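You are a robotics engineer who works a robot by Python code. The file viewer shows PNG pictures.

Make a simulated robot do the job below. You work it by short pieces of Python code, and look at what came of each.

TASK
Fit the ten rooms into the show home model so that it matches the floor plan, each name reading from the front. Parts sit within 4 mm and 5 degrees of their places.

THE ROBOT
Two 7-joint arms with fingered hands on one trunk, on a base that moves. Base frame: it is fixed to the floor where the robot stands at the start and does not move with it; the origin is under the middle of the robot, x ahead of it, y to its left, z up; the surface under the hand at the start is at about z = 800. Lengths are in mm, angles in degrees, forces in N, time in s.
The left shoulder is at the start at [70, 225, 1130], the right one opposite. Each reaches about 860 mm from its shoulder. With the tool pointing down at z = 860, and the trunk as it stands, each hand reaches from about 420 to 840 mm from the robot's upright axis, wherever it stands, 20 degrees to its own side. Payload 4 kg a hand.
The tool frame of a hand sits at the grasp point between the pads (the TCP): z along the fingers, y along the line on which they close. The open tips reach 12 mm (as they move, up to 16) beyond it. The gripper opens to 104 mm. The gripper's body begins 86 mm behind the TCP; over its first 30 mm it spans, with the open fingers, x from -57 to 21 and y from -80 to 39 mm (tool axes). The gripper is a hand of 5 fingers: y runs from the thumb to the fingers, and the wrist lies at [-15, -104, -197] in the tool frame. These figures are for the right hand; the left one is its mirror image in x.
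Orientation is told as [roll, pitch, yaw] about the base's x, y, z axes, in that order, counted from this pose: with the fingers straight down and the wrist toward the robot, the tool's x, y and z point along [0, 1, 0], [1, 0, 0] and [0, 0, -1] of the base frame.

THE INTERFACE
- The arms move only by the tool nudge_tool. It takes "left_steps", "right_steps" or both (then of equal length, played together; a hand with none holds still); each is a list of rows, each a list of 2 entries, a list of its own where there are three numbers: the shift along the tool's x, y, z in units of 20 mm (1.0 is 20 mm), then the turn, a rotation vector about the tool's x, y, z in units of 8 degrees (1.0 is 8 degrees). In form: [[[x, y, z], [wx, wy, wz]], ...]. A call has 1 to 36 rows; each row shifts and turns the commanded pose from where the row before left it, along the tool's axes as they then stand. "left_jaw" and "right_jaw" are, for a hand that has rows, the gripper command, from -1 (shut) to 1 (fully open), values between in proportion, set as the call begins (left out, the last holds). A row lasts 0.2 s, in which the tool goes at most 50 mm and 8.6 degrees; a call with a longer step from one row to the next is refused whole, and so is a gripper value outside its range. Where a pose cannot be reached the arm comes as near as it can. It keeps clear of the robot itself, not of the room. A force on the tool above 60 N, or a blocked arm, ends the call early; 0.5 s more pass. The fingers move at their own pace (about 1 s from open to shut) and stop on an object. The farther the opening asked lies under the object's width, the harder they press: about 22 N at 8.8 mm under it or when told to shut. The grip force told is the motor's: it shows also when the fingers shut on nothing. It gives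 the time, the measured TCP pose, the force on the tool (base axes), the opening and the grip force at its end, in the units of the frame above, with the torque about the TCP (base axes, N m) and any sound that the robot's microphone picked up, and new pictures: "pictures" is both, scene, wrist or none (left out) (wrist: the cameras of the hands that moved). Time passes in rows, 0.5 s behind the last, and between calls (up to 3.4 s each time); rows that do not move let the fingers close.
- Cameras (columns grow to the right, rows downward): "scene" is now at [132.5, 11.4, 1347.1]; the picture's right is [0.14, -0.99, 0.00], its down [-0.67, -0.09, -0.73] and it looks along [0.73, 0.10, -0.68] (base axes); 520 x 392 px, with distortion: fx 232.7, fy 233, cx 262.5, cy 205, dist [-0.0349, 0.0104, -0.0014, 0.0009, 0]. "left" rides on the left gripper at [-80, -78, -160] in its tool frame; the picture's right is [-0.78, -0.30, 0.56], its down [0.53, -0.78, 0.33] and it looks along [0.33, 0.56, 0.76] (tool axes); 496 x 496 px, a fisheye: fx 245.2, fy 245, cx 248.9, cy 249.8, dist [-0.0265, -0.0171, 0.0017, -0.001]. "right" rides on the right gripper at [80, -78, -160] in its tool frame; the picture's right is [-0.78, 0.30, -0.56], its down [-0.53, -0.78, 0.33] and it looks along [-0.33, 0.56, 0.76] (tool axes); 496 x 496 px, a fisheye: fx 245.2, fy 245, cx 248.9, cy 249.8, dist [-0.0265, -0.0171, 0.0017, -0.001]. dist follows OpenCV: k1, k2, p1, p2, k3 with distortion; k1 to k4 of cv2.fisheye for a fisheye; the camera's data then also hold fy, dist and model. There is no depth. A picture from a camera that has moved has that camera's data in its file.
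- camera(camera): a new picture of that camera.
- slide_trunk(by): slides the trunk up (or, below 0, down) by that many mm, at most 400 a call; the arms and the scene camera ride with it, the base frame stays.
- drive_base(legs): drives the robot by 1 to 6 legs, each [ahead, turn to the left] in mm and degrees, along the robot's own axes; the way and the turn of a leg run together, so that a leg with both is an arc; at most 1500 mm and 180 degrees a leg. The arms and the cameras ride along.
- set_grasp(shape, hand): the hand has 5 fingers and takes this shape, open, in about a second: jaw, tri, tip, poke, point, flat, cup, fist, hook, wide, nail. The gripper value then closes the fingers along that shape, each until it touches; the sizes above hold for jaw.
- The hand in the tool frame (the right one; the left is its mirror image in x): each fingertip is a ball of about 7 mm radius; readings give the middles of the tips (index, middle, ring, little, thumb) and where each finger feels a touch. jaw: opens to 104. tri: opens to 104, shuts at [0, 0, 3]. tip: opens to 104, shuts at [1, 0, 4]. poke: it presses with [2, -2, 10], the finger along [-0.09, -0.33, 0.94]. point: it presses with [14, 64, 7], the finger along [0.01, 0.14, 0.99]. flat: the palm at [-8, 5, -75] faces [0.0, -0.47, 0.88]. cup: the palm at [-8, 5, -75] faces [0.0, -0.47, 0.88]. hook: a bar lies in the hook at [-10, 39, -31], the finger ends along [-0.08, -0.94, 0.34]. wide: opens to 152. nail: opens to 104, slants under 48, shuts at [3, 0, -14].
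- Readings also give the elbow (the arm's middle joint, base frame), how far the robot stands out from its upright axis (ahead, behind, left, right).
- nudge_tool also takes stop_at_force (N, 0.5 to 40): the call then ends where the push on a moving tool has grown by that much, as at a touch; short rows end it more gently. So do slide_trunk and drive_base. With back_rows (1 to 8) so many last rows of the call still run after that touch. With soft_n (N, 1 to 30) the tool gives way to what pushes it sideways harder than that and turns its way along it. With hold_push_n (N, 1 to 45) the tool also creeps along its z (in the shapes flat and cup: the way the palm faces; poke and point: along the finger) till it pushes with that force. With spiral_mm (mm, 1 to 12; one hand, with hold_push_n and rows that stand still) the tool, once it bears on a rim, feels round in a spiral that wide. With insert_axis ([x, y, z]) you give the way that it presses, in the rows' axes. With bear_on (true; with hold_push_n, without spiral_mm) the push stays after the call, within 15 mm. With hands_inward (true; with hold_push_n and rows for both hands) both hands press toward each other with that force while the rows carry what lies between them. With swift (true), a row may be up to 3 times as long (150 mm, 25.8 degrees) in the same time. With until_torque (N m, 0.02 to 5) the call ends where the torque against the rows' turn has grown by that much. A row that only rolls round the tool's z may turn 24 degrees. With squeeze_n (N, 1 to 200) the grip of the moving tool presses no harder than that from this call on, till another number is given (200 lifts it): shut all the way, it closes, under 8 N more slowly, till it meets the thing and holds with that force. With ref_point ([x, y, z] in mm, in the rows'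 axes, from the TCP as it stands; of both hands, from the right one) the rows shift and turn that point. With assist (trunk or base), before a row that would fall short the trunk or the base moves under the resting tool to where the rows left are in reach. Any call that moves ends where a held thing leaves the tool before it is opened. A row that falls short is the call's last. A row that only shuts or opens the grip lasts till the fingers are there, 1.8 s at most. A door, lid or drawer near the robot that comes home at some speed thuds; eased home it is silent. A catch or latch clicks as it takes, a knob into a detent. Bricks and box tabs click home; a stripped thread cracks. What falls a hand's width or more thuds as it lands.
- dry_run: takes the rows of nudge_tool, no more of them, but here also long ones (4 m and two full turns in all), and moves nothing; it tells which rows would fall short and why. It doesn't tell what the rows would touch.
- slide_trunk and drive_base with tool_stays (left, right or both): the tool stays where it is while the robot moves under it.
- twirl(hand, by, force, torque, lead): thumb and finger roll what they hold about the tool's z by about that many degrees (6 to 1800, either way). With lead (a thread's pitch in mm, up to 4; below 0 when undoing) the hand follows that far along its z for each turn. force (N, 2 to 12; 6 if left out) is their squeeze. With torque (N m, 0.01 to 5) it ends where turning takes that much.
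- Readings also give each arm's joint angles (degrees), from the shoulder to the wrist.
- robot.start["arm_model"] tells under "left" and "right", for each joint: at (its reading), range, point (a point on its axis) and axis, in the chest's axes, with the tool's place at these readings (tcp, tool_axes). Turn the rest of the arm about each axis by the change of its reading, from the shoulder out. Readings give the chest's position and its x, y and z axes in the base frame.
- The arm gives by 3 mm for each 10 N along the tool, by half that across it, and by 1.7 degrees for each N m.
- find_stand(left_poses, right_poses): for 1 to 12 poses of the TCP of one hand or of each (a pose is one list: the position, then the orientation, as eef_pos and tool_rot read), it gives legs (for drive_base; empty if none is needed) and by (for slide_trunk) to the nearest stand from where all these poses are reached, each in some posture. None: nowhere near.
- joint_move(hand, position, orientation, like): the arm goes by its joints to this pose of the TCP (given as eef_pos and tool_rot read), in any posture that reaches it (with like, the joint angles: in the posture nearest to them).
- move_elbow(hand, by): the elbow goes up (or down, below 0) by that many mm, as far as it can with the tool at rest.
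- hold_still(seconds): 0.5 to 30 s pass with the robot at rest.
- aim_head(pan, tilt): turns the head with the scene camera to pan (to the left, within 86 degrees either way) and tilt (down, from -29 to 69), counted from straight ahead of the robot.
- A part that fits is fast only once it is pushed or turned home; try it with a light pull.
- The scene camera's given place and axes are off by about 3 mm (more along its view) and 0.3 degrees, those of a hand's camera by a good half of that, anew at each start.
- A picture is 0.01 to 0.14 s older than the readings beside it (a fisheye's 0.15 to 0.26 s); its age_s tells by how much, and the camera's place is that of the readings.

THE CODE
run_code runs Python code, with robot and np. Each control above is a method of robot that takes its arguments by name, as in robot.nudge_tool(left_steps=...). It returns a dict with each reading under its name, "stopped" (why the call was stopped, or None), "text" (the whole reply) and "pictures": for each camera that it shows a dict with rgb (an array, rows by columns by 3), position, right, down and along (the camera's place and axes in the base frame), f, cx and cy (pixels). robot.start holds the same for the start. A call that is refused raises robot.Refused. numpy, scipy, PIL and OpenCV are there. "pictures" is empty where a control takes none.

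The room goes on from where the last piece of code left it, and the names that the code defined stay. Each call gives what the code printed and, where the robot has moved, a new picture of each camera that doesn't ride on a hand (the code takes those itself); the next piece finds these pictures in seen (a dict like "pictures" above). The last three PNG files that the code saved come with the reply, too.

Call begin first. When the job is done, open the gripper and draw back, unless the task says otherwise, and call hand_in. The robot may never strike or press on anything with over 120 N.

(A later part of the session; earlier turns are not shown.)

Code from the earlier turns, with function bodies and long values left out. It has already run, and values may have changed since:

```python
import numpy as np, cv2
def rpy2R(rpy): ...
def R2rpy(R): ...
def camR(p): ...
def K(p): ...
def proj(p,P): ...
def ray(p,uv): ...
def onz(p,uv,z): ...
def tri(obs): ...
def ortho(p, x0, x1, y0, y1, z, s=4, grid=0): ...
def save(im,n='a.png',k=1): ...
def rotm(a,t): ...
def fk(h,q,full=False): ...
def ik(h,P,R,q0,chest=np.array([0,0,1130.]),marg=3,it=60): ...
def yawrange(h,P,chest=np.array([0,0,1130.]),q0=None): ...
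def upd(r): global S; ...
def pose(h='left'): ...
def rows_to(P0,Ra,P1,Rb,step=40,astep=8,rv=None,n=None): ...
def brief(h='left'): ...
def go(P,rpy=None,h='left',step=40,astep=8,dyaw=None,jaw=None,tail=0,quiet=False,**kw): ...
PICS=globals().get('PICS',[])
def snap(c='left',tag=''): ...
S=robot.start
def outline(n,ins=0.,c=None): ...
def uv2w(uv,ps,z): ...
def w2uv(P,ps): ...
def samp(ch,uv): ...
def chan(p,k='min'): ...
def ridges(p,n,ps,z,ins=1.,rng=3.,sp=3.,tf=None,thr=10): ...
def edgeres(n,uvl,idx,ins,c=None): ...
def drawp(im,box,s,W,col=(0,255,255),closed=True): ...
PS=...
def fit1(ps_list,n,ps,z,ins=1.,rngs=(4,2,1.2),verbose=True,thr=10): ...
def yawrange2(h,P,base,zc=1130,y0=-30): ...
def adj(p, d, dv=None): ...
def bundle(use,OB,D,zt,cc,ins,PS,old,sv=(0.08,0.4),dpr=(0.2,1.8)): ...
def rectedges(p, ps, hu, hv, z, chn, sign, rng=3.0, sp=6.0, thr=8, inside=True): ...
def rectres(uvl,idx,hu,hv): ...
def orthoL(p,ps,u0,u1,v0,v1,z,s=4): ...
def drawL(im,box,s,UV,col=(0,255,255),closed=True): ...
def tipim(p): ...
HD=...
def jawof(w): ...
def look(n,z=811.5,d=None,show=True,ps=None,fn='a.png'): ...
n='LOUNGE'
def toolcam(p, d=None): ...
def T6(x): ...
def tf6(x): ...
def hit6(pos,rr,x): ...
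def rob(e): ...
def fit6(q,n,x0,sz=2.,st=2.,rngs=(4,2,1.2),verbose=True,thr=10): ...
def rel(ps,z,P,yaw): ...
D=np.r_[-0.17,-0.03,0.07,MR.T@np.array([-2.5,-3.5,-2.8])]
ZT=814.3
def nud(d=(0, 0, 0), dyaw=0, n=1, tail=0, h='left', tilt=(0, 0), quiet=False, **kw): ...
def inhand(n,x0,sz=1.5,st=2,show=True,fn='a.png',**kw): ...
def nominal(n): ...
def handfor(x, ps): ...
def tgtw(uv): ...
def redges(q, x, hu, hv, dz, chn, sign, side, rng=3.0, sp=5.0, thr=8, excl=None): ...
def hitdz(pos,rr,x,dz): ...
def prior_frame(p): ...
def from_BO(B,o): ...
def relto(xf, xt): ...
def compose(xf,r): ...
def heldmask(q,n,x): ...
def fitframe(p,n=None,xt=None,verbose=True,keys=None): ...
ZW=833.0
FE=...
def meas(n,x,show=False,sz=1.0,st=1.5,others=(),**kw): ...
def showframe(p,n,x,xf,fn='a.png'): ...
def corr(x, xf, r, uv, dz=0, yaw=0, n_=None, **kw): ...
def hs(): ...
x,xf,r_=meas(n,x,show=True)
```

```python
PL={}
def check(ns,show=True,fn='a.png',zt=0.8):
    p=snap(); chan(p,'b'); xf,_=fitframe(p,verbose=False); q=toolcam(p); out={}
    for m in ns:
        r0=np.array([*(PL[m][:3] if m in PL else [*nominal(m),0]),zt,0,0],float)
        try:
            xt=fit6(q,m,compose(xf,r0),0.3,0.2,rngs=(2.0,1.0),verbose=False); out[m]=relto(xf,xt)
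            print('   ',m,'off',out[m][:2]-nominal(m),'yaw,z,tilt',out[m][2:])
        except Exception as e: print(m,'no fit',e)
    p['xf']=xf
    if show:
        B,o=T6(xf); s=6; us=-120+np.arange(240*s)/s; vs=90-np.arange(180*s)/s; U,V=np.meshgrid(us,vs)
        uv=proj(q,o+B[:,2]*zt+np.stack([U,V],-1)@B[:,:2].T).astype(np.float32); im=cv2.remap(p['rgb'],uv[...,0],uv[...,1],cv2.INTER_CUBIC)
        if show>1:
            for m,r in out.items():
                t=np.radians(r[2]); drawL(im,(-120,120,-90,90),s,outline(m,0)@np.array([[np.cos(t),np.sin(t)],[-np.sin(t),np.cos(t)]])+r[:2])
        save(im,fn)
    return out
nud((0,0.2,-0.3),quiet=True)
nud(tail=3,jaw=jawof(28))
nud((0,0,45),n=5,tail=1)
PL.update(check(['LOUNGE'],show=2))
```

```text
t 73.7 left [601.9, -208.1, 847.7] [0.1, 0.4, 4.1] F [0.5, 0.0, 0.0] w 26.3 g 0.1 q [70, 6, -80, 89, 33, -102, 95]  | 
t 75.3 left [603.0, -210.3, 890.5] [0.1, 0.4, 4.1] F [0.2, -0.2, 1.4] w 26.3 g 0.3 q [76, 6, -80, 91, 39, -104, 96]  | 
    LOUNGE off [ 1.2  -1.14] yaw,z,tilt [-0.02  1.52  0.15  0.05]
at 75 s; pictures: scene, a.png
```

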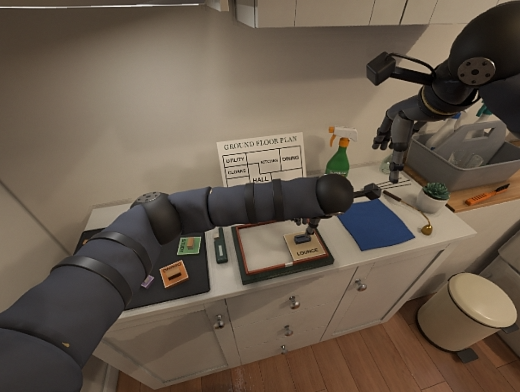

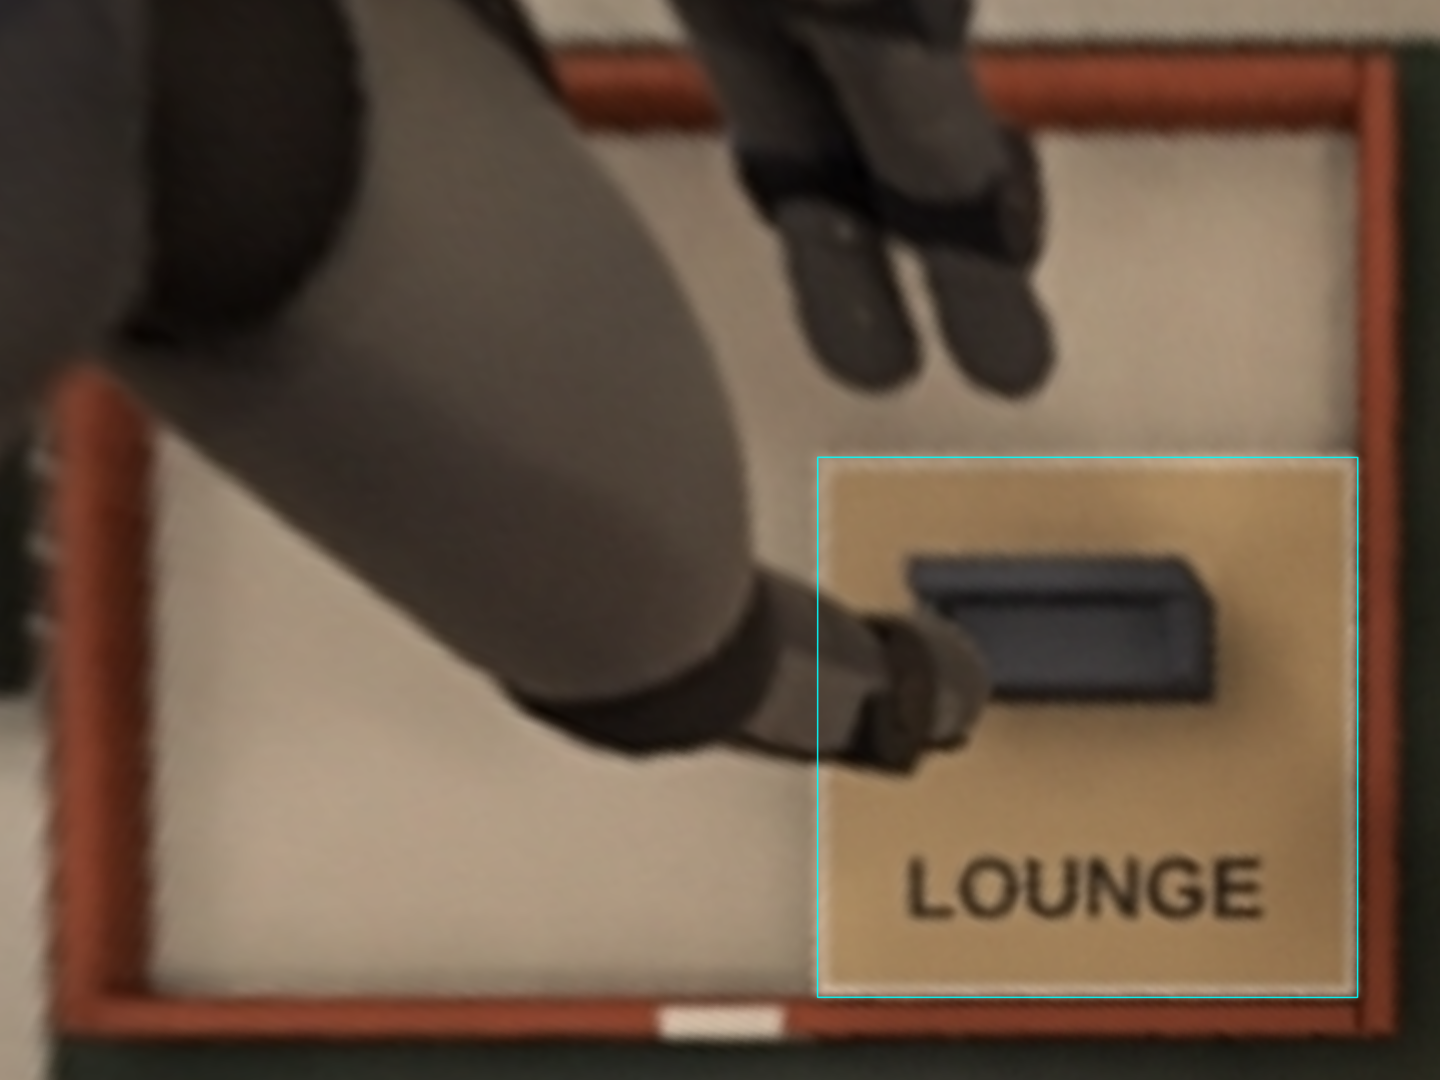

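```python
open('p.py','w').write('''
def wrap(a): return (a+180)%360-180
def rz(a): c,s=np.cos(np.radians(a)),np.sin(np.radians(a)); return np.array([[c,-s],[s,c]])
def travel(xy,yaw,z=897,jaw=None,step=30,astep=6):
    P,_=pose()
    if P[2]<z-6: go([P[0],P[1],z],None,step=15,quiet=True)
    go([xy[0],xy[1],z],[0,0,yaw],step=step,astep=astep,jaw=jaw)
    assert not S['stopped'],S['stopped']
def drawheld(p,n,x,fn='a.png'):
    q=toolcam(p); im=cv2.resize(p['rgb'],None,fx=5,fy=5,interpolation=cv2.INTER_CUBIC)
    V=outline(n,0.2); V=np.vstack([np.linspace(V[i],V[(i+1)%len(V)],10) for i in range(len(V))])
    cv2.polylines(im,[np.round(((proj(q,tf6(x)(V))+.5)*5-.5)*16).astype(np.int32)],True,(0,255,255),1,cv2.LINE_AA,4)
    im=im[220*5:400*5,190*5:370*5]
    if fn: save(im,fn)
    return im
def onmat(n,x0=None,zt=None):
    # tile lying flat, in the hand frame; height from the camera reading
    p=snap(); chan(p,'b'); q=adj(p,D); t=toolcam(p); Rr=camR(t)@camR(q).T
    B,o=T6([*PS[n],ZT if zt is None else zt,0,0]); xr=from_BO(Rr@B,t['position']+Rr@(o-q['position']))
    if x0 is not None: xr[:3]=x0[:3]
    x=fit6(t,n,xr,0.8,0.2)
    B,o=T6(x); w=from_BO(Rr.T@B,q['position']+Rr.T@(o-t['position'])); PS[n]=w[:3].copy()
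    return x
def aim(n,x,k,hp,dz=0,off=(0,0)):
    # bring the TCP over handle point hp with hand yaw = tile yaw + k
    B,o=T6(x); h=(o+B[:,:2]@np.array(hp,float))[:2]-np.array(off); dy=wrap(x[2]+k)
    hy=S['left_tool_rot'][2]; d=rz(hy)@h
    nud([d[0],d[1],dz],dy,n=int(max(2,np.ceil(abs(dz)/5))),tail=1,quiet=True)
    y=x.copy(); y[:2]=rz(-dy)@(x[:2]-h); y[2]=x[2]-dy; y[3]-=dz; return y
def hover(n,k,shape,hp=None,extra=15,zh=860):
    hp=HD[n][:2] if hp is None else hp; w=HD[n][3] if k%180==0 else HD[n][2]
    if S['left_shape']!=shape:
        P,_=pose()
        if P[2]<890: go([P[0],P[1],897],None,step=15,quiet=True)
        upd(robot.set_grasp(shape=shape,hand='left'))
    yaw=wrap(PS[n][2]+k); H=uv2w(hp,PS[n],zh)
    travel(H[:2],yaw,jaw=jawof(w+extra)); go(H,[0,0,yaw],step=15,tail=1)
    x=onmat(n); drawheld(PICS[-1],n,x,'l.png'); return x
def grab(n,x,k,hp=None,sq=10,zg=-13.2,lift=25):
    hp=HD[n][:2] if hp is None else hp; off=(0.2,0.5) if S['left_shape']=='tri' else (0,0)
    x=aim(n,x,k,hp,off=off)
    dz=x[3]-zg+3; nud((0,0,dz),n=7,stop_at_force=4); assert not S['stopped']
    x[3]-=dz; x=onmat(n,x)
    x=aim(n,x,k,hp,off=off); dz=x[3]-zg
    nud((0,0,dz),n=4,stop_at_force=2.5,tail=1)
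    if S['stopped']: nud((0,0,0.8))
    x[3]=zg
    nud(tail=4,jaw=-1,squeeze_n=sq)
    x=inhand(n,x,0.7,1.0,show=False)
    nud((0,0,lift),n=5,tail=1)
    x=inhand(n,x,0.5,2.5,show=False); drawheld(PICS[-1],n,x); return x
def setdown(n,x,ps,w):
    xy,yaw=handfor(x,ps); travel(xy,yaw,z=880)
    go([*xy,ZT-x[3]+4],[0,0,yaw],step=10)
    nud((0,0,-10),n=10,stop_at_force=2.0)
    nud(tail=3,jaw=jawof(w)); nud((0,0,35),n=4,tail=1)
    PS[n]=np.array(ps,float); x=onmat(n); drawheld(PICS[-1],n,x); print(PS[n])
''')
exec(open('p.py').read())
HD['LOUNGE']=(0,11.5,42,17)
n='DINING'; x=hover(n,90,'tip')
```

```text
t 80.1 left [561.5, 139.1, 897.9] [0.1, -0.3, -69.1] F [0.8, -0.2, -0.4] w 47.0 g 0.1 q [70, 87, -76, 126, 96, -50, -18]  | 
t 81.1 left [562.9, 137.8, 860.0] [-0.1, 0.5, -69.2] F [0.1, 0.1, -0.1] w 47.0 g 0.1 q [66, 85, -79, 124, 92, -45, -18]  | 
  DINING [  1.08   6.39 -90.09 -43.98  -0.3    0.59] sd [0.17 0.16 0.2  0.37 0.18 0.18] n [16 16 25 25] mad 0.03
at 81 s; pictures: scene, l.png
```

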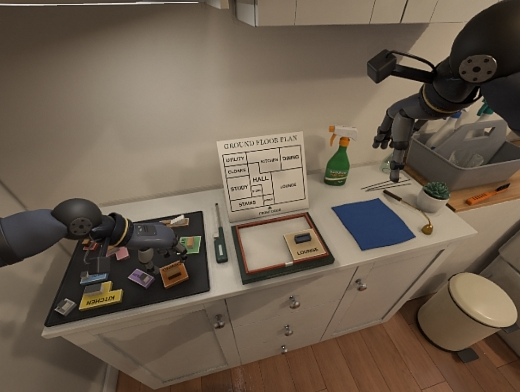

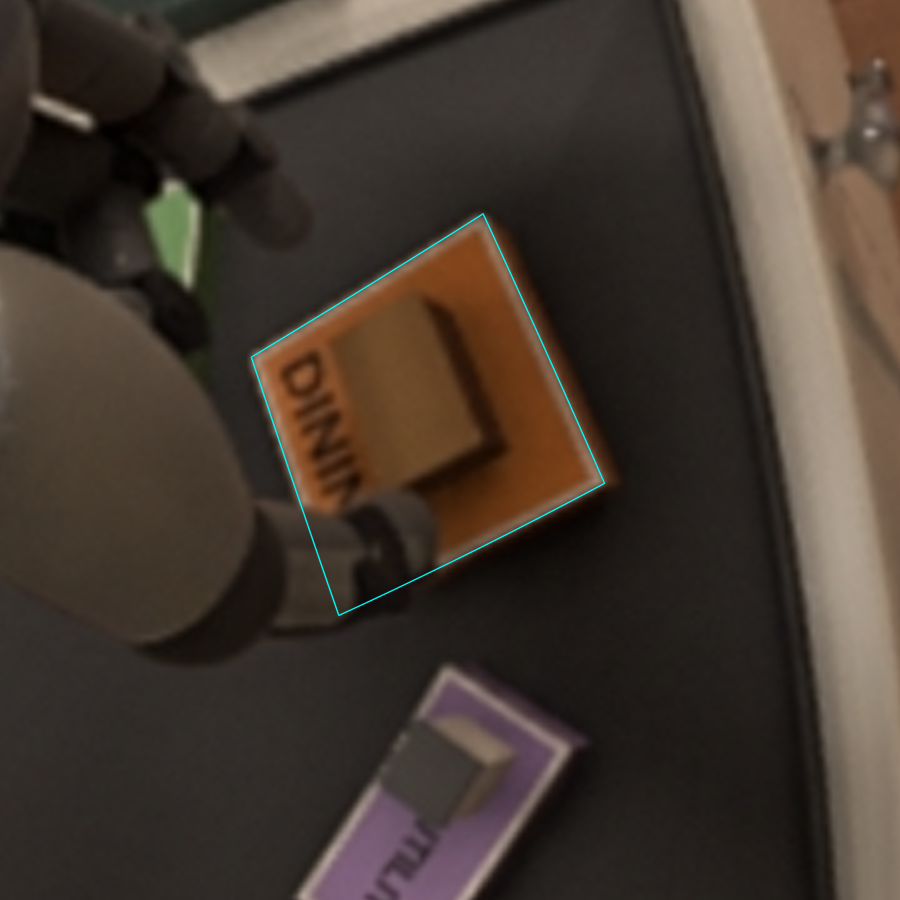

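```python
x=grab(n,x,90)
```

```text
t 84.0 left [563.4, 138.0, 831.3] [-0.1, 0.4, -69.2] F [-0.8, -0.5, 1.0] w 47.0 g 0.0 q [63, 84, -81, 123, 89, -41, -18]  | 
  DINING [ -0.27   5.5  -90.14 -16.88  -0.36   0.48] sd [0.25 0.18 0.24 0.48 0.19 0.19] n [ 1 10 25 23] mad 0.05
t 86.1 left [562.4, 137.4, 827.4] [-0.1, 0.4, -69.5] F [0.0, -0.3, 0.7] w 47.0 g 0.1 q [62, 84, -81, 122, 90, -41, -20]  | 
t 88.2 left [562.4, 137.5, 827.4] [-0.1, 0.4, -69.5] F [0.4, 0.4, -0.1] w 25.1 g 9.4 q [62, 84, -81, 122, 90, -41, -20]  | 
   touch [[-0.6, 16.2, 4.1], None, None, None, [-0.5, -15.9, 2.7]] [-0.08, 0.03, 0.0]
  DINING [ -0.32   6.46 -88.98 -13.19  -0.21   0.41] sd [0.27 0.23 0.29 0.62 0.63 0.48] n [ 0 17 25 17] mad 0.02
t 89.6 left [562.6, 137.8, 853.7] [-0.1, 0.4, -69.5] F [-0.4, -0.3, -0.5] w 25.1 g 9.6 q [65, 85, -79, 124, 92, -44, -19]  | 
   touch [[0.0, 16.3, 3.4], None, None, None, [0.4, -16.0, 2.7]] None
  DINING [ -0.3    6.48 -88.82 -13.17  -0.17   0.41] sd [0.22 0.2  0.31 0.49 0.75 0.46] n [ 0 18 25 17] mad 0.03
at 90 s; pictures: scene, a.png
```

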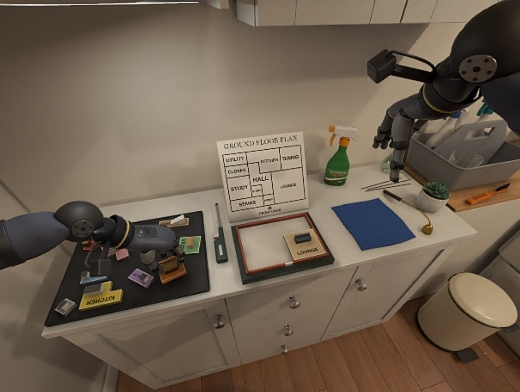

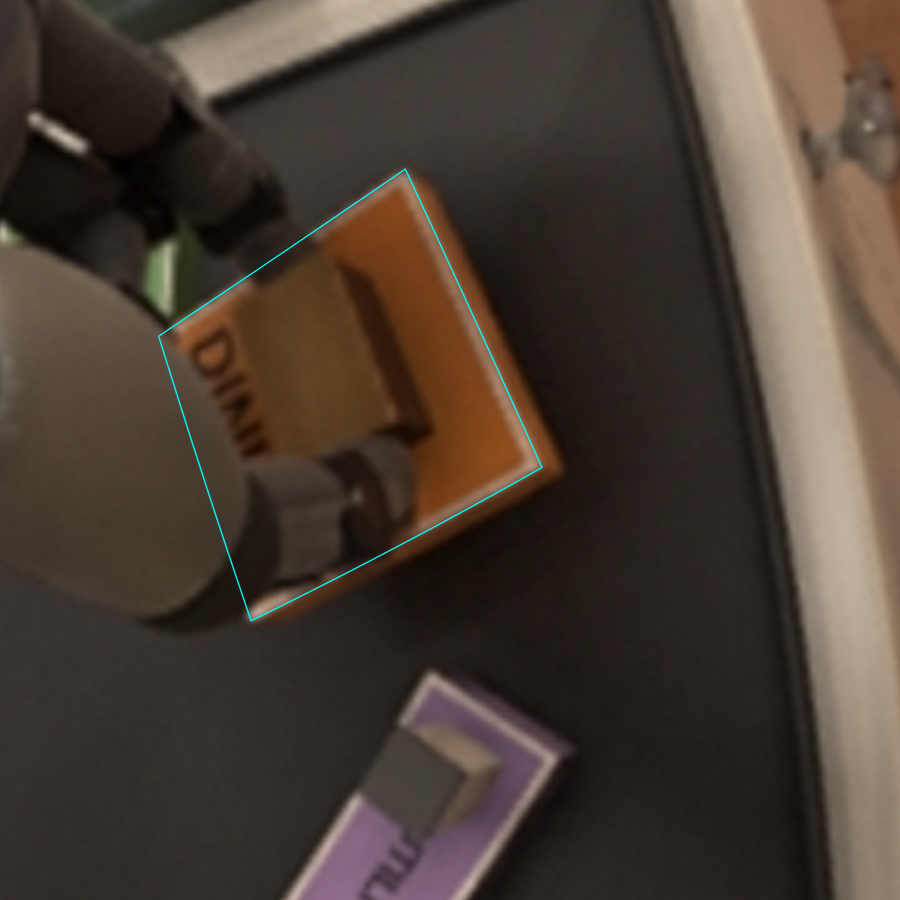

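```python
setdown(n,x,[660,205,-80],44)
x=hover(n,0,'tip'); x=grab(n,x,0)
```

```text
t 93.6 left [661.3, 199.3, 877.8] [-0.2, 0.1, 9.0] F [-0.2, 0.6, 0.0] w 25.1 g 10.4 q [66, 77, -74, 122, 45, -75, 77]  | 
t 95.1 left [659.8, 198.1, 832.3] [-0.2, 0.1, 8.9] F [0.9, -0.2, -1.0] w 25.1 g 10.3 q [63, 76, -78, 121, 40, -71, 80]  | 
t 97.2 left [660.1, 197.4, 827.4] [-0.2, 0.0, 8.9] F [1.2, 1.1, 0.6] w 26.2 g 10.4 q [62, 76, -79, 120, 39, -70, 81] STOP:stopped in row 8 (left hand): the force on the tool changed by as much as was asked; the commanded pose now lies on the row's line, as far along as the tool got | 
   touch [[0.2, 16.2, 3.6], None, None, None, [0.5, -16.4, 2.0]] None
t 99.0 left [659.6, 198.7, 827.2] [-0.2, 0.1, 8.9] F [-0.3, 0.9, 0.4] w 44.0 g 0.0 q [62, 76, -79, 120, 39, -71, 81]  | 
t 100.2 left [660.4, 197.6, 862.2] [-0.2, 0.1, 8.9] F [0.0, -0.1, -0.1] w 43.7 g 0.1 q [65, 77, -76, 122, 44, -74, 78]  | 
  DINING [ -0.38   7.61 -90.11 -45.28  -0.22   0.4 ] sd [0.17 0.16 0.21 0.39 0.18 0.19] n [14 19 25 25] mad 0.08
[659.29 205.76 -81.32]
t 104.7 left [661.3, 202.1, 897.1] [0.2, 0.3, -81.6] F [0.1, 0.3, 0.0] w 32.1 g 0.0 q [67, 78, -69, 95, 114, -65, -54]  | 
t 105.7 left [659.6, 197.1, 859.0] [-0.6, 0.0, -81.5] F [-0.5, 0.1, 0.8] w 32.1 g 0.2 q [63, 77, -70, 94, 114, -61, -57]  | 
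  DINING [ -5.61   0.83   0.29 -46.04  -0.04   0.62] sd [0.14 0.14 0.17 0.35 0.18 0.18] n [25 25 25 13] mad 0.03
t 108.2 left [660.2, 197.8, 829.0] [-0.4, 0.2, -81.0] F [-0.5, -0.2, -0.5] w 32.1 g 0.2 q [60, 76, -71, 93, 114, -57, -59]  | 
  DINING [ -5.8   -0.53  -0.36 -16.14  -0.     0.58] sd [0.15 0.15 0.19 0.34 0.19 0.17] n [25 25 25 11] mad 0.04
t 110.1 left [660.5, 198.7, 826.7] [-0.5, 0.0, -81.5] F [0.2, -0.3, -0.2] w 32.1 g 0.0 q [60, 75, -71, 93, 114, -57, -60]  | 
t 112.1 left [660.4, 198.6, 827.0] [-0.5, 0.0, -81.5] F [0.2, 0.1, -0.3] w 16.6 g 10.2 q [60, 75, -71, 93, 114, -57, -60]  | 
   touch [[-0.3, 8.1, 3.6], None, None, None, [0.0, -12.2, 2.7]] [0.02, -0.06, 0.0]
  DINING [ -7.25   0.26  -1.16 -12.6   -0.16   0.78] sd [0.19 0.2  0.21 0.5  0.44 0.4 ] n [25 25 18  7] mad 0.03
t 113.5 left [659.6, 198.7, 852.1] [-0.5, 0.0, -81.5] F [0.1, -0.5, -0.6] w 16.1 g 9.9 q [62, 76, -70, 94, 114, -60, -58]  | 
   touch [[-0.1, 8.4, 3.9], None, None, None, [0.1, -12.4, 3.7]] None
  DINING [ -7.39   0.32  -1.43 -12.36  -1.08   0.98] sd [0.16 0.17 0.21 0.39 0.38 0.41] n [25 25 18  7] mad 0.02
at 114 s; pictures: scene, l.png, a.png
```

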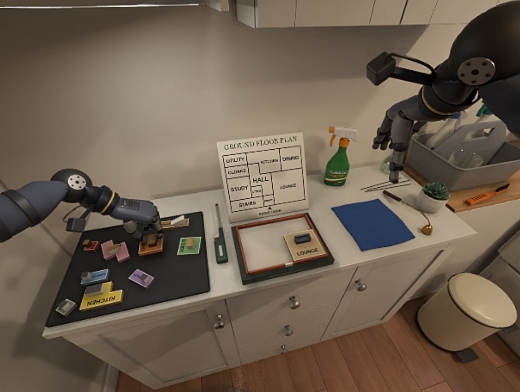

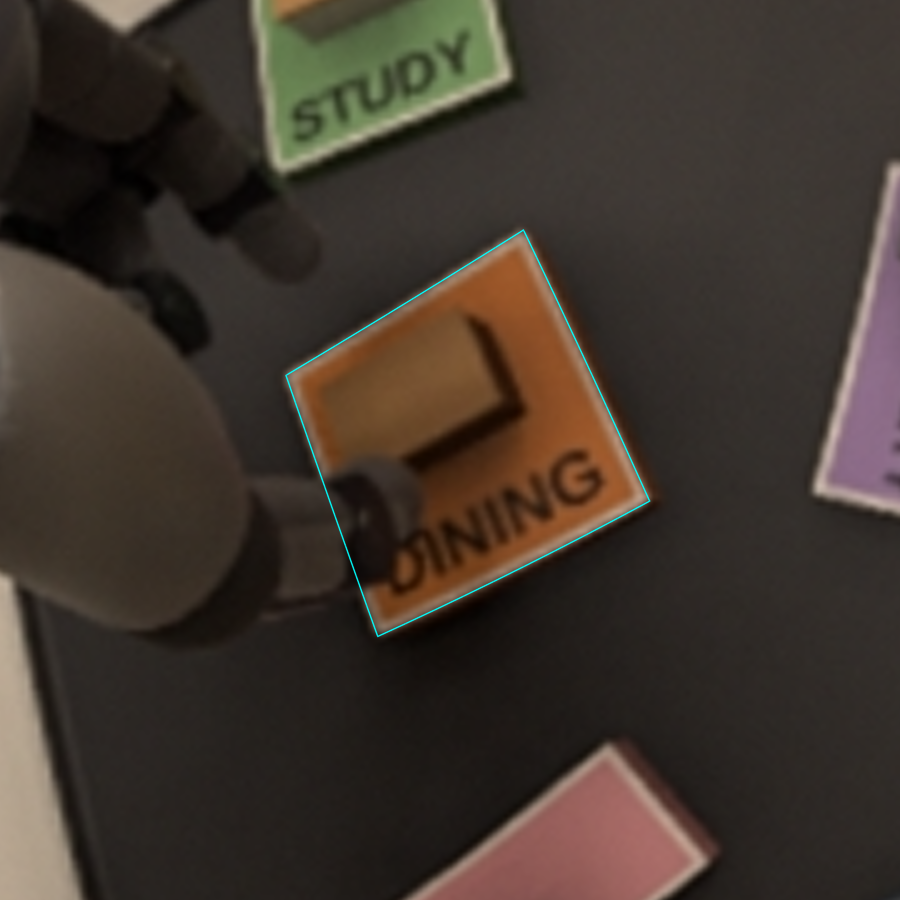

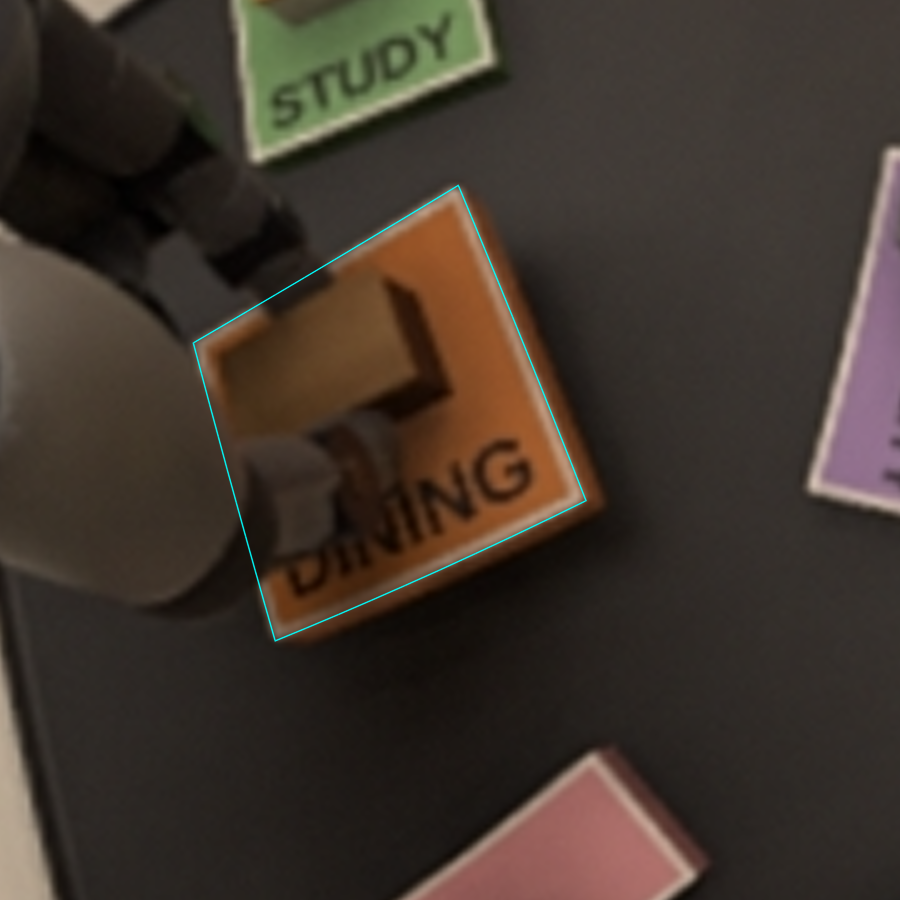

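```python
open('q.py','w').write('''
def approach(n,x,off,zr=15):
    xy,yaw=handfor(x,tgtw(nominal(n)+off))
    travel(xy,yaw,z=900)
    go([*xy,ZW+zr+4-x[3]],[0,0,yaw],step=10,tail=1)
    x,xf,r=meas(n,x,sz=0.5)
    return align(n,x,xf,r,off,zr)
def align(n,x,xf,r,off,zr=None,tol=0.35,it=4):
    for i in range(it):
        e=r[:2]-nominal(n)-off
        if i and np.abs(e).max()<tol and abs(r[2])<0.4: break
        corr(x,xf,r,nominal(n)+off,dz=0 if (zr is None or i) else zr-r[3],quiet=True)
        x,xf,r=meas(n,x,sz=0.5)
    showframe(PICS[-1],n,x,xf)
    return x,xf,r
def lower(n,x,r,f=2.5):
    dz=r[3]+1.5
    nud((0,0,-dz),n=int(np.ceil(dz/1.0)),stop_at_force=f)
    return meas(n,x,show=True,sz=0.5)
def release(n,w,lift=45):
    nud(tail=3,jaw=jawof(w))
    nud((0,0,lift),n=6,tail=1)
''')
exec(open('q.py').read())
x,xf,r_=approach(n,x,np.array([-1.5,0.1]))
```

```text
t 118.2 left [675.0, -216.7, 899.0] [0.1, -0.5, 6.7] F [-0.6, 0.1, -0.1] w 16.8 g 10.2 q [80, 4, -81, 76, 40, -97, 89]  | 
t 119.3 left [677.3, -216.9, 865.8] [-0.1, 0.1, 6.7] F [-0.2, -0.2, -0.3] w 16.8 g 10.5 q [76, 4, -82, 74, 38, -93, 90]  | 
  DINING [ -7.56  -0.05  -0.35 -12.34  -1.72   0.97] sd [0.18 0.21 0.3  0.48 0.8  0.53] n [25 25  0  7] mad 0.01
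  in frame [73.81 44.66  1.12 20.34 -1.85  0.82]  off nominal [-1.19 -0.34]
  DINING [ -7.59  -0.14  -0.34 -12.18  -1.66   0.74] sd [0.16 0.17 0.21 0.39 0.36 0.41] n [25 25 18  7] mad 0.02
  in frame [73.32 45.44  0.56 15.34 -1.71  0.34]  off nominal [-1.68  0.44]
  DINING [ -7.62  -0.19  -0.34 -12.05  -1.65   0.66] sd [0.16 0.17 0.21 0.39 0.36 0.41] n [25 25 18  7] mad 0.02
  in frame [73.43 45.78 -0.25 14.07 -1.78  0.27]  off nominal [-1.57  0.78]
  DINING [ -7.65  -0.22  -0.36 -11.95  -1.63   0.65] sd [0.16 0.17 0.21 0.39 0.36 0.4 ] n [25 25 18  7] mad 0.02
  in frame [73.48 44.93 -0.22 14.   -1.75  0.26]  off nominal [-1.52 -0.07]
at 121 s; pictures: scene, a.png
```

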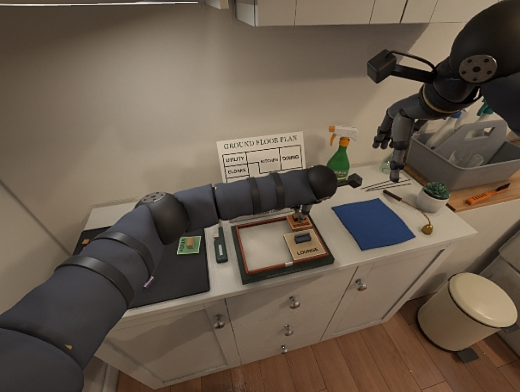

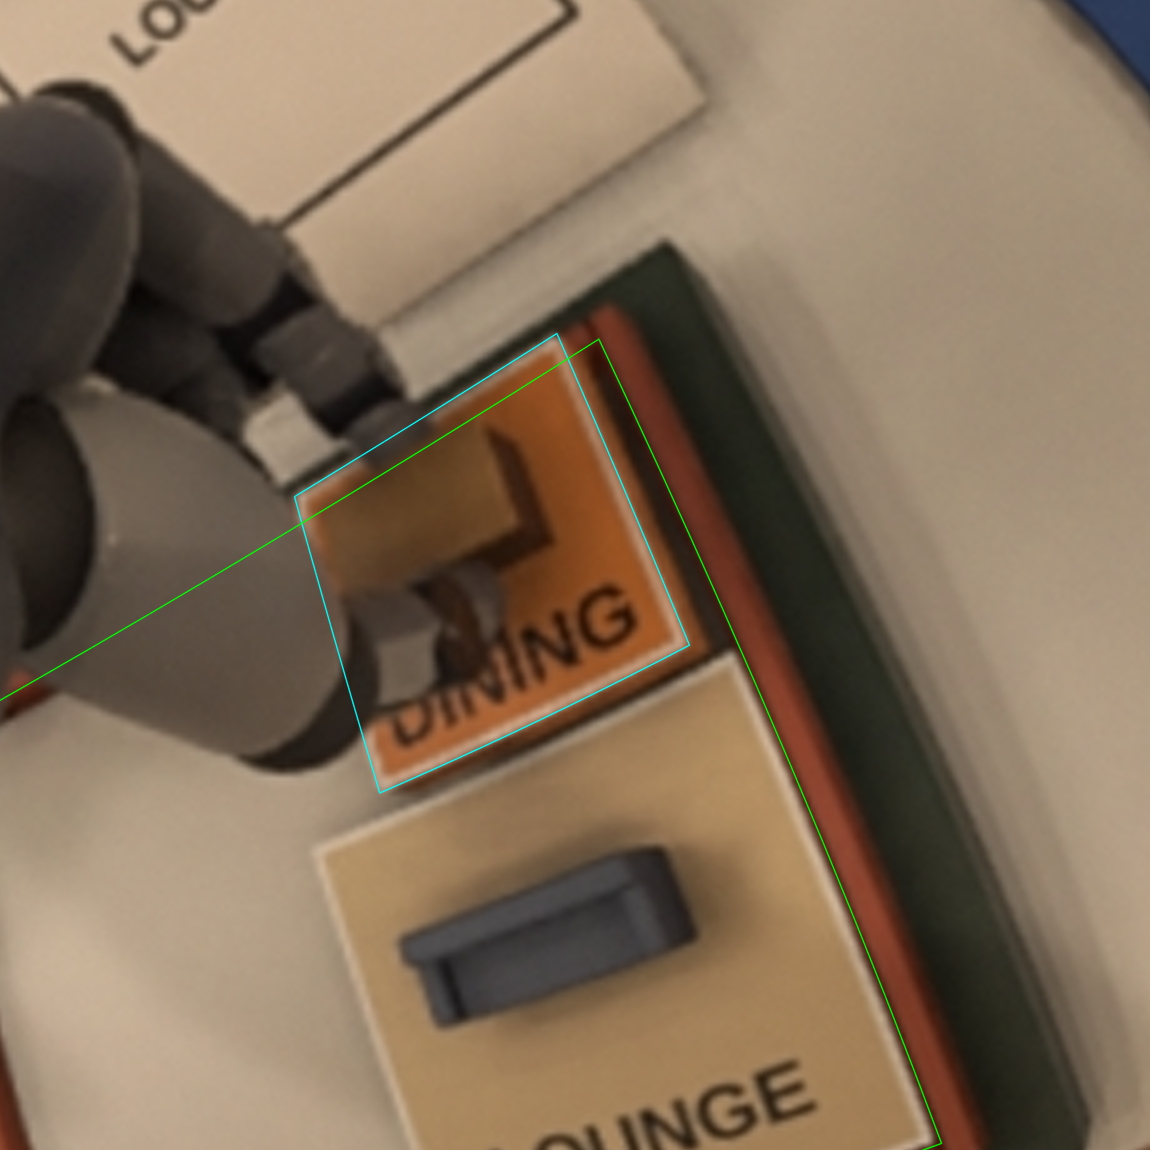

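```python
x,xf,r_=lower(n,x,r_)
```

```text
t 125.0 left [677.4, -216.7, 847.8] [-0.1, 0.1, 5.4] F [-0.2, 0.5, 1.2] w 15.6 g 9.9 q [75, 5, -82, 74, 37, -91, 89] STOP:stopped in row 16 (left hand): the force on the tool changed by as much as was asked; the commanded pose now lies on the row's line, as far along as the tool got | 
   touch [[-2.0, 6.8, 4.5], None, None, None, [-0.7, -13.0, 3.4]] None
  DINING [ -8.22  -0.76  -1.31 -12.03  -0.99   0.48] sd [0.32 0.19 0.32 0.43 0.69 0.42] n [ 1 25 18  8] mad 0.03
  in frame [74.34 44.32 -1.13  1.28 -1.04  0.11]  off nominal [-0.66 -0.68]
at 125 s; pictures: scene, a.png
```

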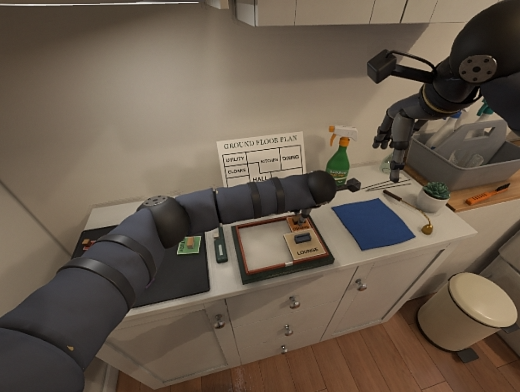

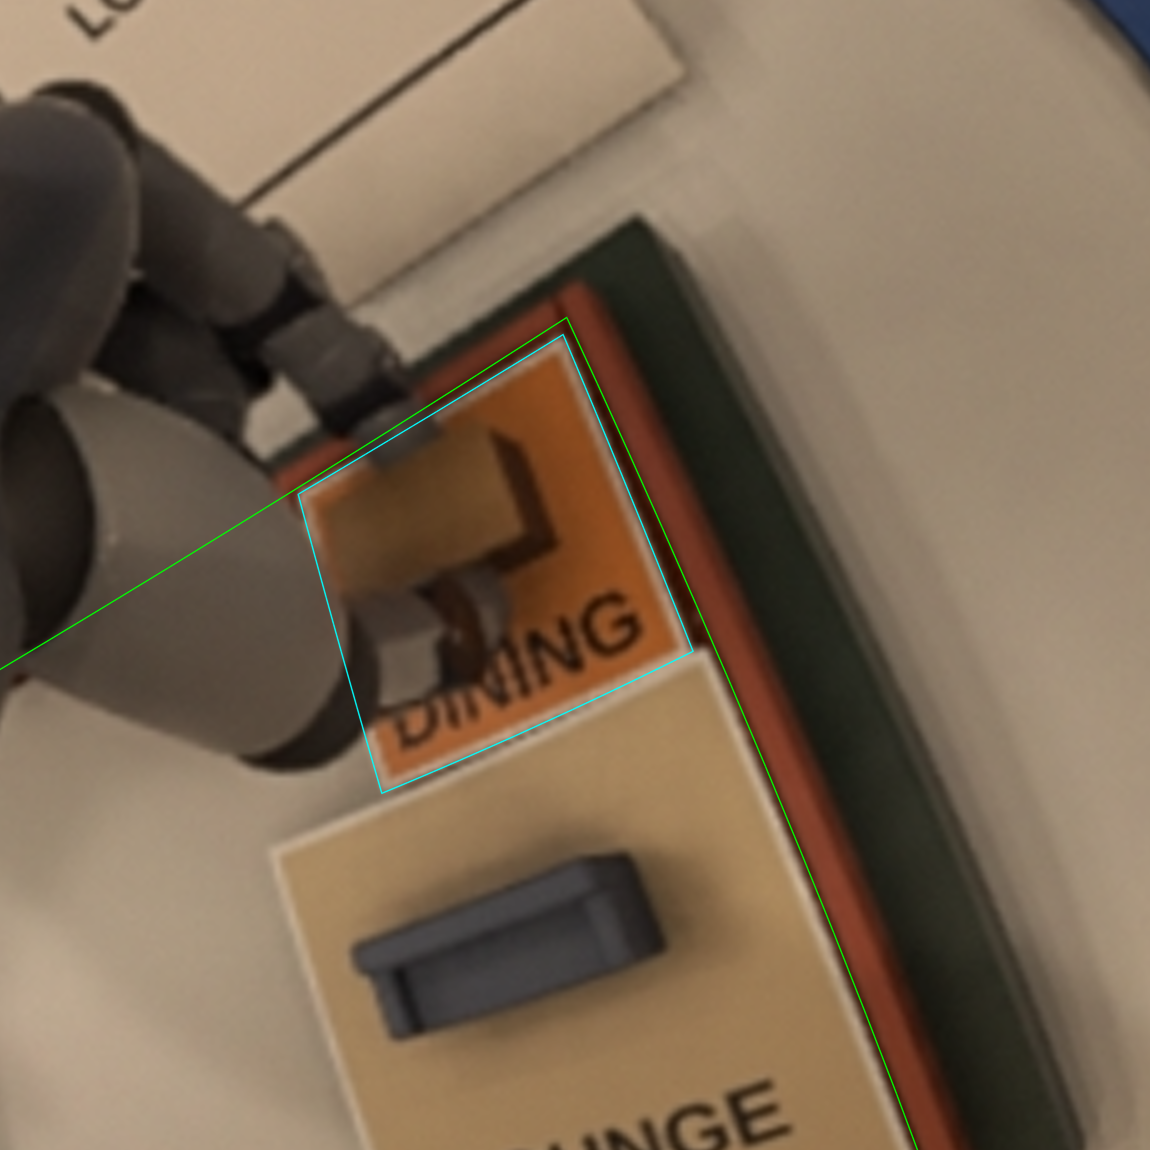

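```python
corr(x,xf,r_,nominal(n)+[1.6,1.6],dz=0.3); hs()
x,xf,r_=meas(n,x,sz=0.5)
if abs(r_[0]-nominal(n)[0]-1.3)>0.4 or abs(r_[1]-nominal(n)[1]-1.3)>0.4 or abs(r_[2])>0.6:
    corr(x,xf,r_,nominal(n)+[1.6,1.6],dz=0); hs(); x,xf,r_=meas(n,x,sz=0.5)
release(n,30)
PL[n]=r_
PL.update(check(['LOUNGE','DINING'],show=2,zt=1.3))
```

```text
t 125.6 left [678.3, -218.3, 847.0] [0.0, 0.3, 6.4] F [-0.1, 0.0, -0.3] w 15.7 g 10.1 q [75, 4, -82, 72, 37, -92, 90]  | 
   touch [[-1.9, 7.1, 3.3], None, None, None, [0.6, -13.6, 1.7]] None
   meanF [-0.48, 0.68, 0.49] [-1.1, 1.2, 0.9] [0.0, -0.03, -0.01]
  DINING [ -8.58  -0.1   -1.1  -12.09  -0.41   0.3 ] sd [0.15 0.17 0.22 0.38 0.37 0.42] n [25 25 18  7] mad 0.04
  in frame [75.95 45.27  0.11  1.35 -0.48  0.03]  off nominal [0.95 0.27]
t 127.3 left [679.2, -219.5, 846.2] [-0.1, 0.3, 6.4] F [-2.3, 1.3, 0.1] w 16.6 g 9.4 q [75, 4, -82, 72, 37, -92, 90]  | 
   touch [[-1.2, 6.3, 3.5], None, None, None, [0.3, -13.4, 3.2]] None
   meanF [-2.12, 1.48, -0.22] [-2.7, 2.3, -0.6] [0.03, 0.05, 0.01]
  DINING [ -9.31  -0.02  -1.07 -12.11  -0.84   0.78] sd [0.15 0.17 0.22 0.38 0.37 0.43] n [25 25 18  6] mad 0.03
  in frame [75.97 45.47  0.07  1.69 -1.08  0.59]  off nominal [0.97 0.47]
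t 130.1 left [680.5, -219.6, 846.2] [-0.1, 0.1, 6.5] F [0.2, -0.1, 0.0] w 31.9 g 0.0 q [75, 4, -82, 72, 37, -91, 90]  | 
t 131.7 left [679.6, -218.4, 893.1] [-0.1, 0.2, 6.5] F [0.9, -0.6, 0.1] w 31.9 g 0.2 q [78, 4, -79, 74, 39, -96, 88]  | 
    LOUNGE off [ 0.76 -0.51] yaw,z,tilt [-0.1   1.28  0.09  0.21]
    DINING off [0.78 0.69] yaw,z,tilt [-0.12  1.22 -0.11  0.1 ]
at 132 s; pictures: scene, a.png
```

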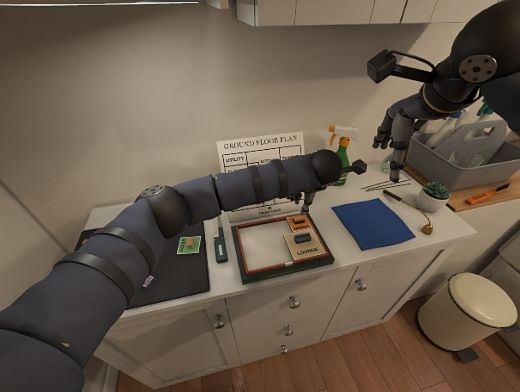

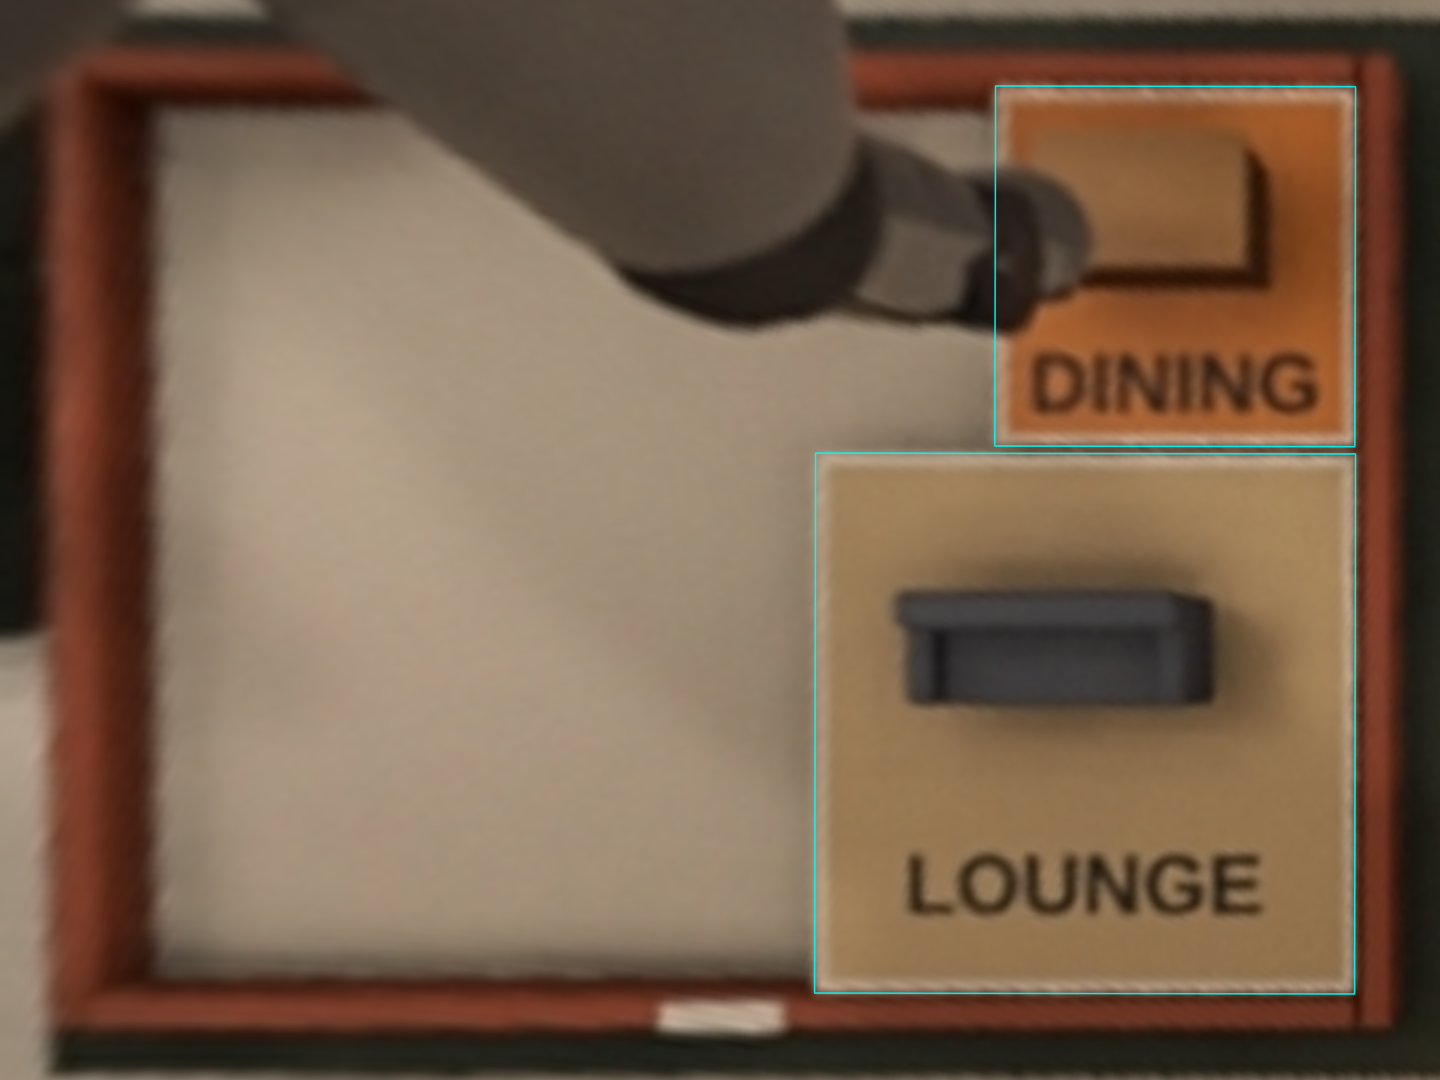

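```python
def elb(): print('   elbow',S['left_elbow'],'wall gap',round(568+0.085*S['left_elbow'][0]-S['left_elbow'][1]-80))
travel([600,150],-40); elb()
travel([560,260],-84); elb()
n='KITCHEN'; hp=(15,-5); x=hover(n,90,'tip',hp); elb()
```

```text
t 134.8 left [602.6, 147.9, 896.4] [0.2, -0.1, -40.2] F [-1.0, 0.1, 0.3] w 31.9 g 0.0 q [67, 85, -74, 128, 70, -51, 25]  | 
   elbow [355.8, 483.8, 1114.4] wall gap 34
t 136.9 left [558.0, 260.5, 896.0] [0.0, -0.5, -83.9] F [-0.5, 0.5, 0.3] w 31.9 g 0.2 q [67, 99, -76, 112, 124, -61, -65]  | 
   elbow [287.8, 504.3, 1143.0] wall gap 8
t 137.9 left [540.1, 321.9, 899.0] [-0.2, 0.4, -84.3] F [0.0, 1.0, 0.4] w 47.1 g 0.0 q [68, 105, -78, 108, 129, -67, -76]  | 
t 138.9 left [543.3, 323.5, 858.9] [-0.2, 0.2, -84.7] F [-1.3, 0.6, 0.0] w 47.1 g 0.0 q [65, 104, -83, 106, 130, -60, -81]  | 
  KITCHEN [ 16.21  -6.61 -89.5  -46.13  -0.12   0.01] sd [0.15 0.11 0.13 0.31 0.17 0.17] n [17 23 40 10 12 12] mad 0.03
   elbow [265.1, 508.2, 1156.8] wall gap 2
at 139 s; pictures: scene, l.png
```

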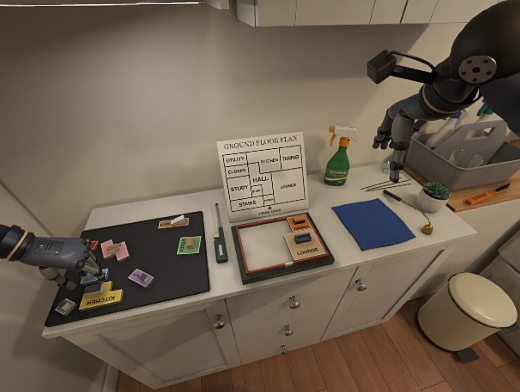

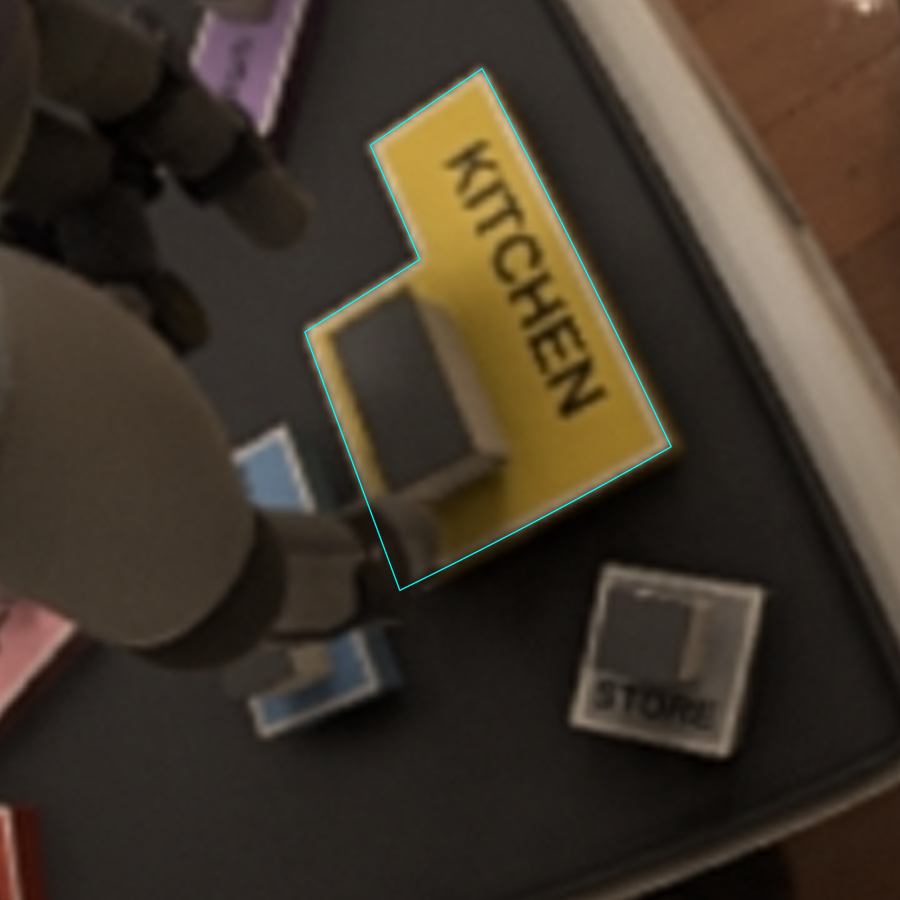

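```python
p=robot.start['pictures']['scene']
a=p['rgb'].astype(float).mean(2)
pts=[]
for row in (40,60,140,160,180):
    c0=int(75+(row-20)*75/175); seg=a[row,c0-14:c0+14]; print(row,c0-14+np.argmin(seg[2:-2]-0.5*(seg[:-4]+seg[4:]))+2,seg.round().astype(int))
save(p['rgb'][0:392,0:200],'a.png',3)
```

```text
40 75 [47 49 49 52 50 16 15 18 19 20 21 23 26 35 39 51 54 52 52 55 55 55 54 53 53 53 54 54]
60 95 [16 15 14 15 19 32 48 69 73 59 44 31 23 24 26 27 20  5  2 13  6  4  9 11  9  9 10  9]
140 131 [109 108 107 107 104 104 105 104 104 102  98  93  87  78  67  76  84  95  82  54  55  59  71  80  84  83  90  73]
160 133 [115 114 114 114 114 113 115 115 113 116 114  40  15  22  41  54  51  55  53  51  82 106 105 104 104 105 104 104]
180 143 [117 118 117 117 116 116 116 116 115 115 115 109  99  88  72  90  97 102 104 104 103 104 103 102 102 103 103 104]
at 139 s; pictures: a.png
```

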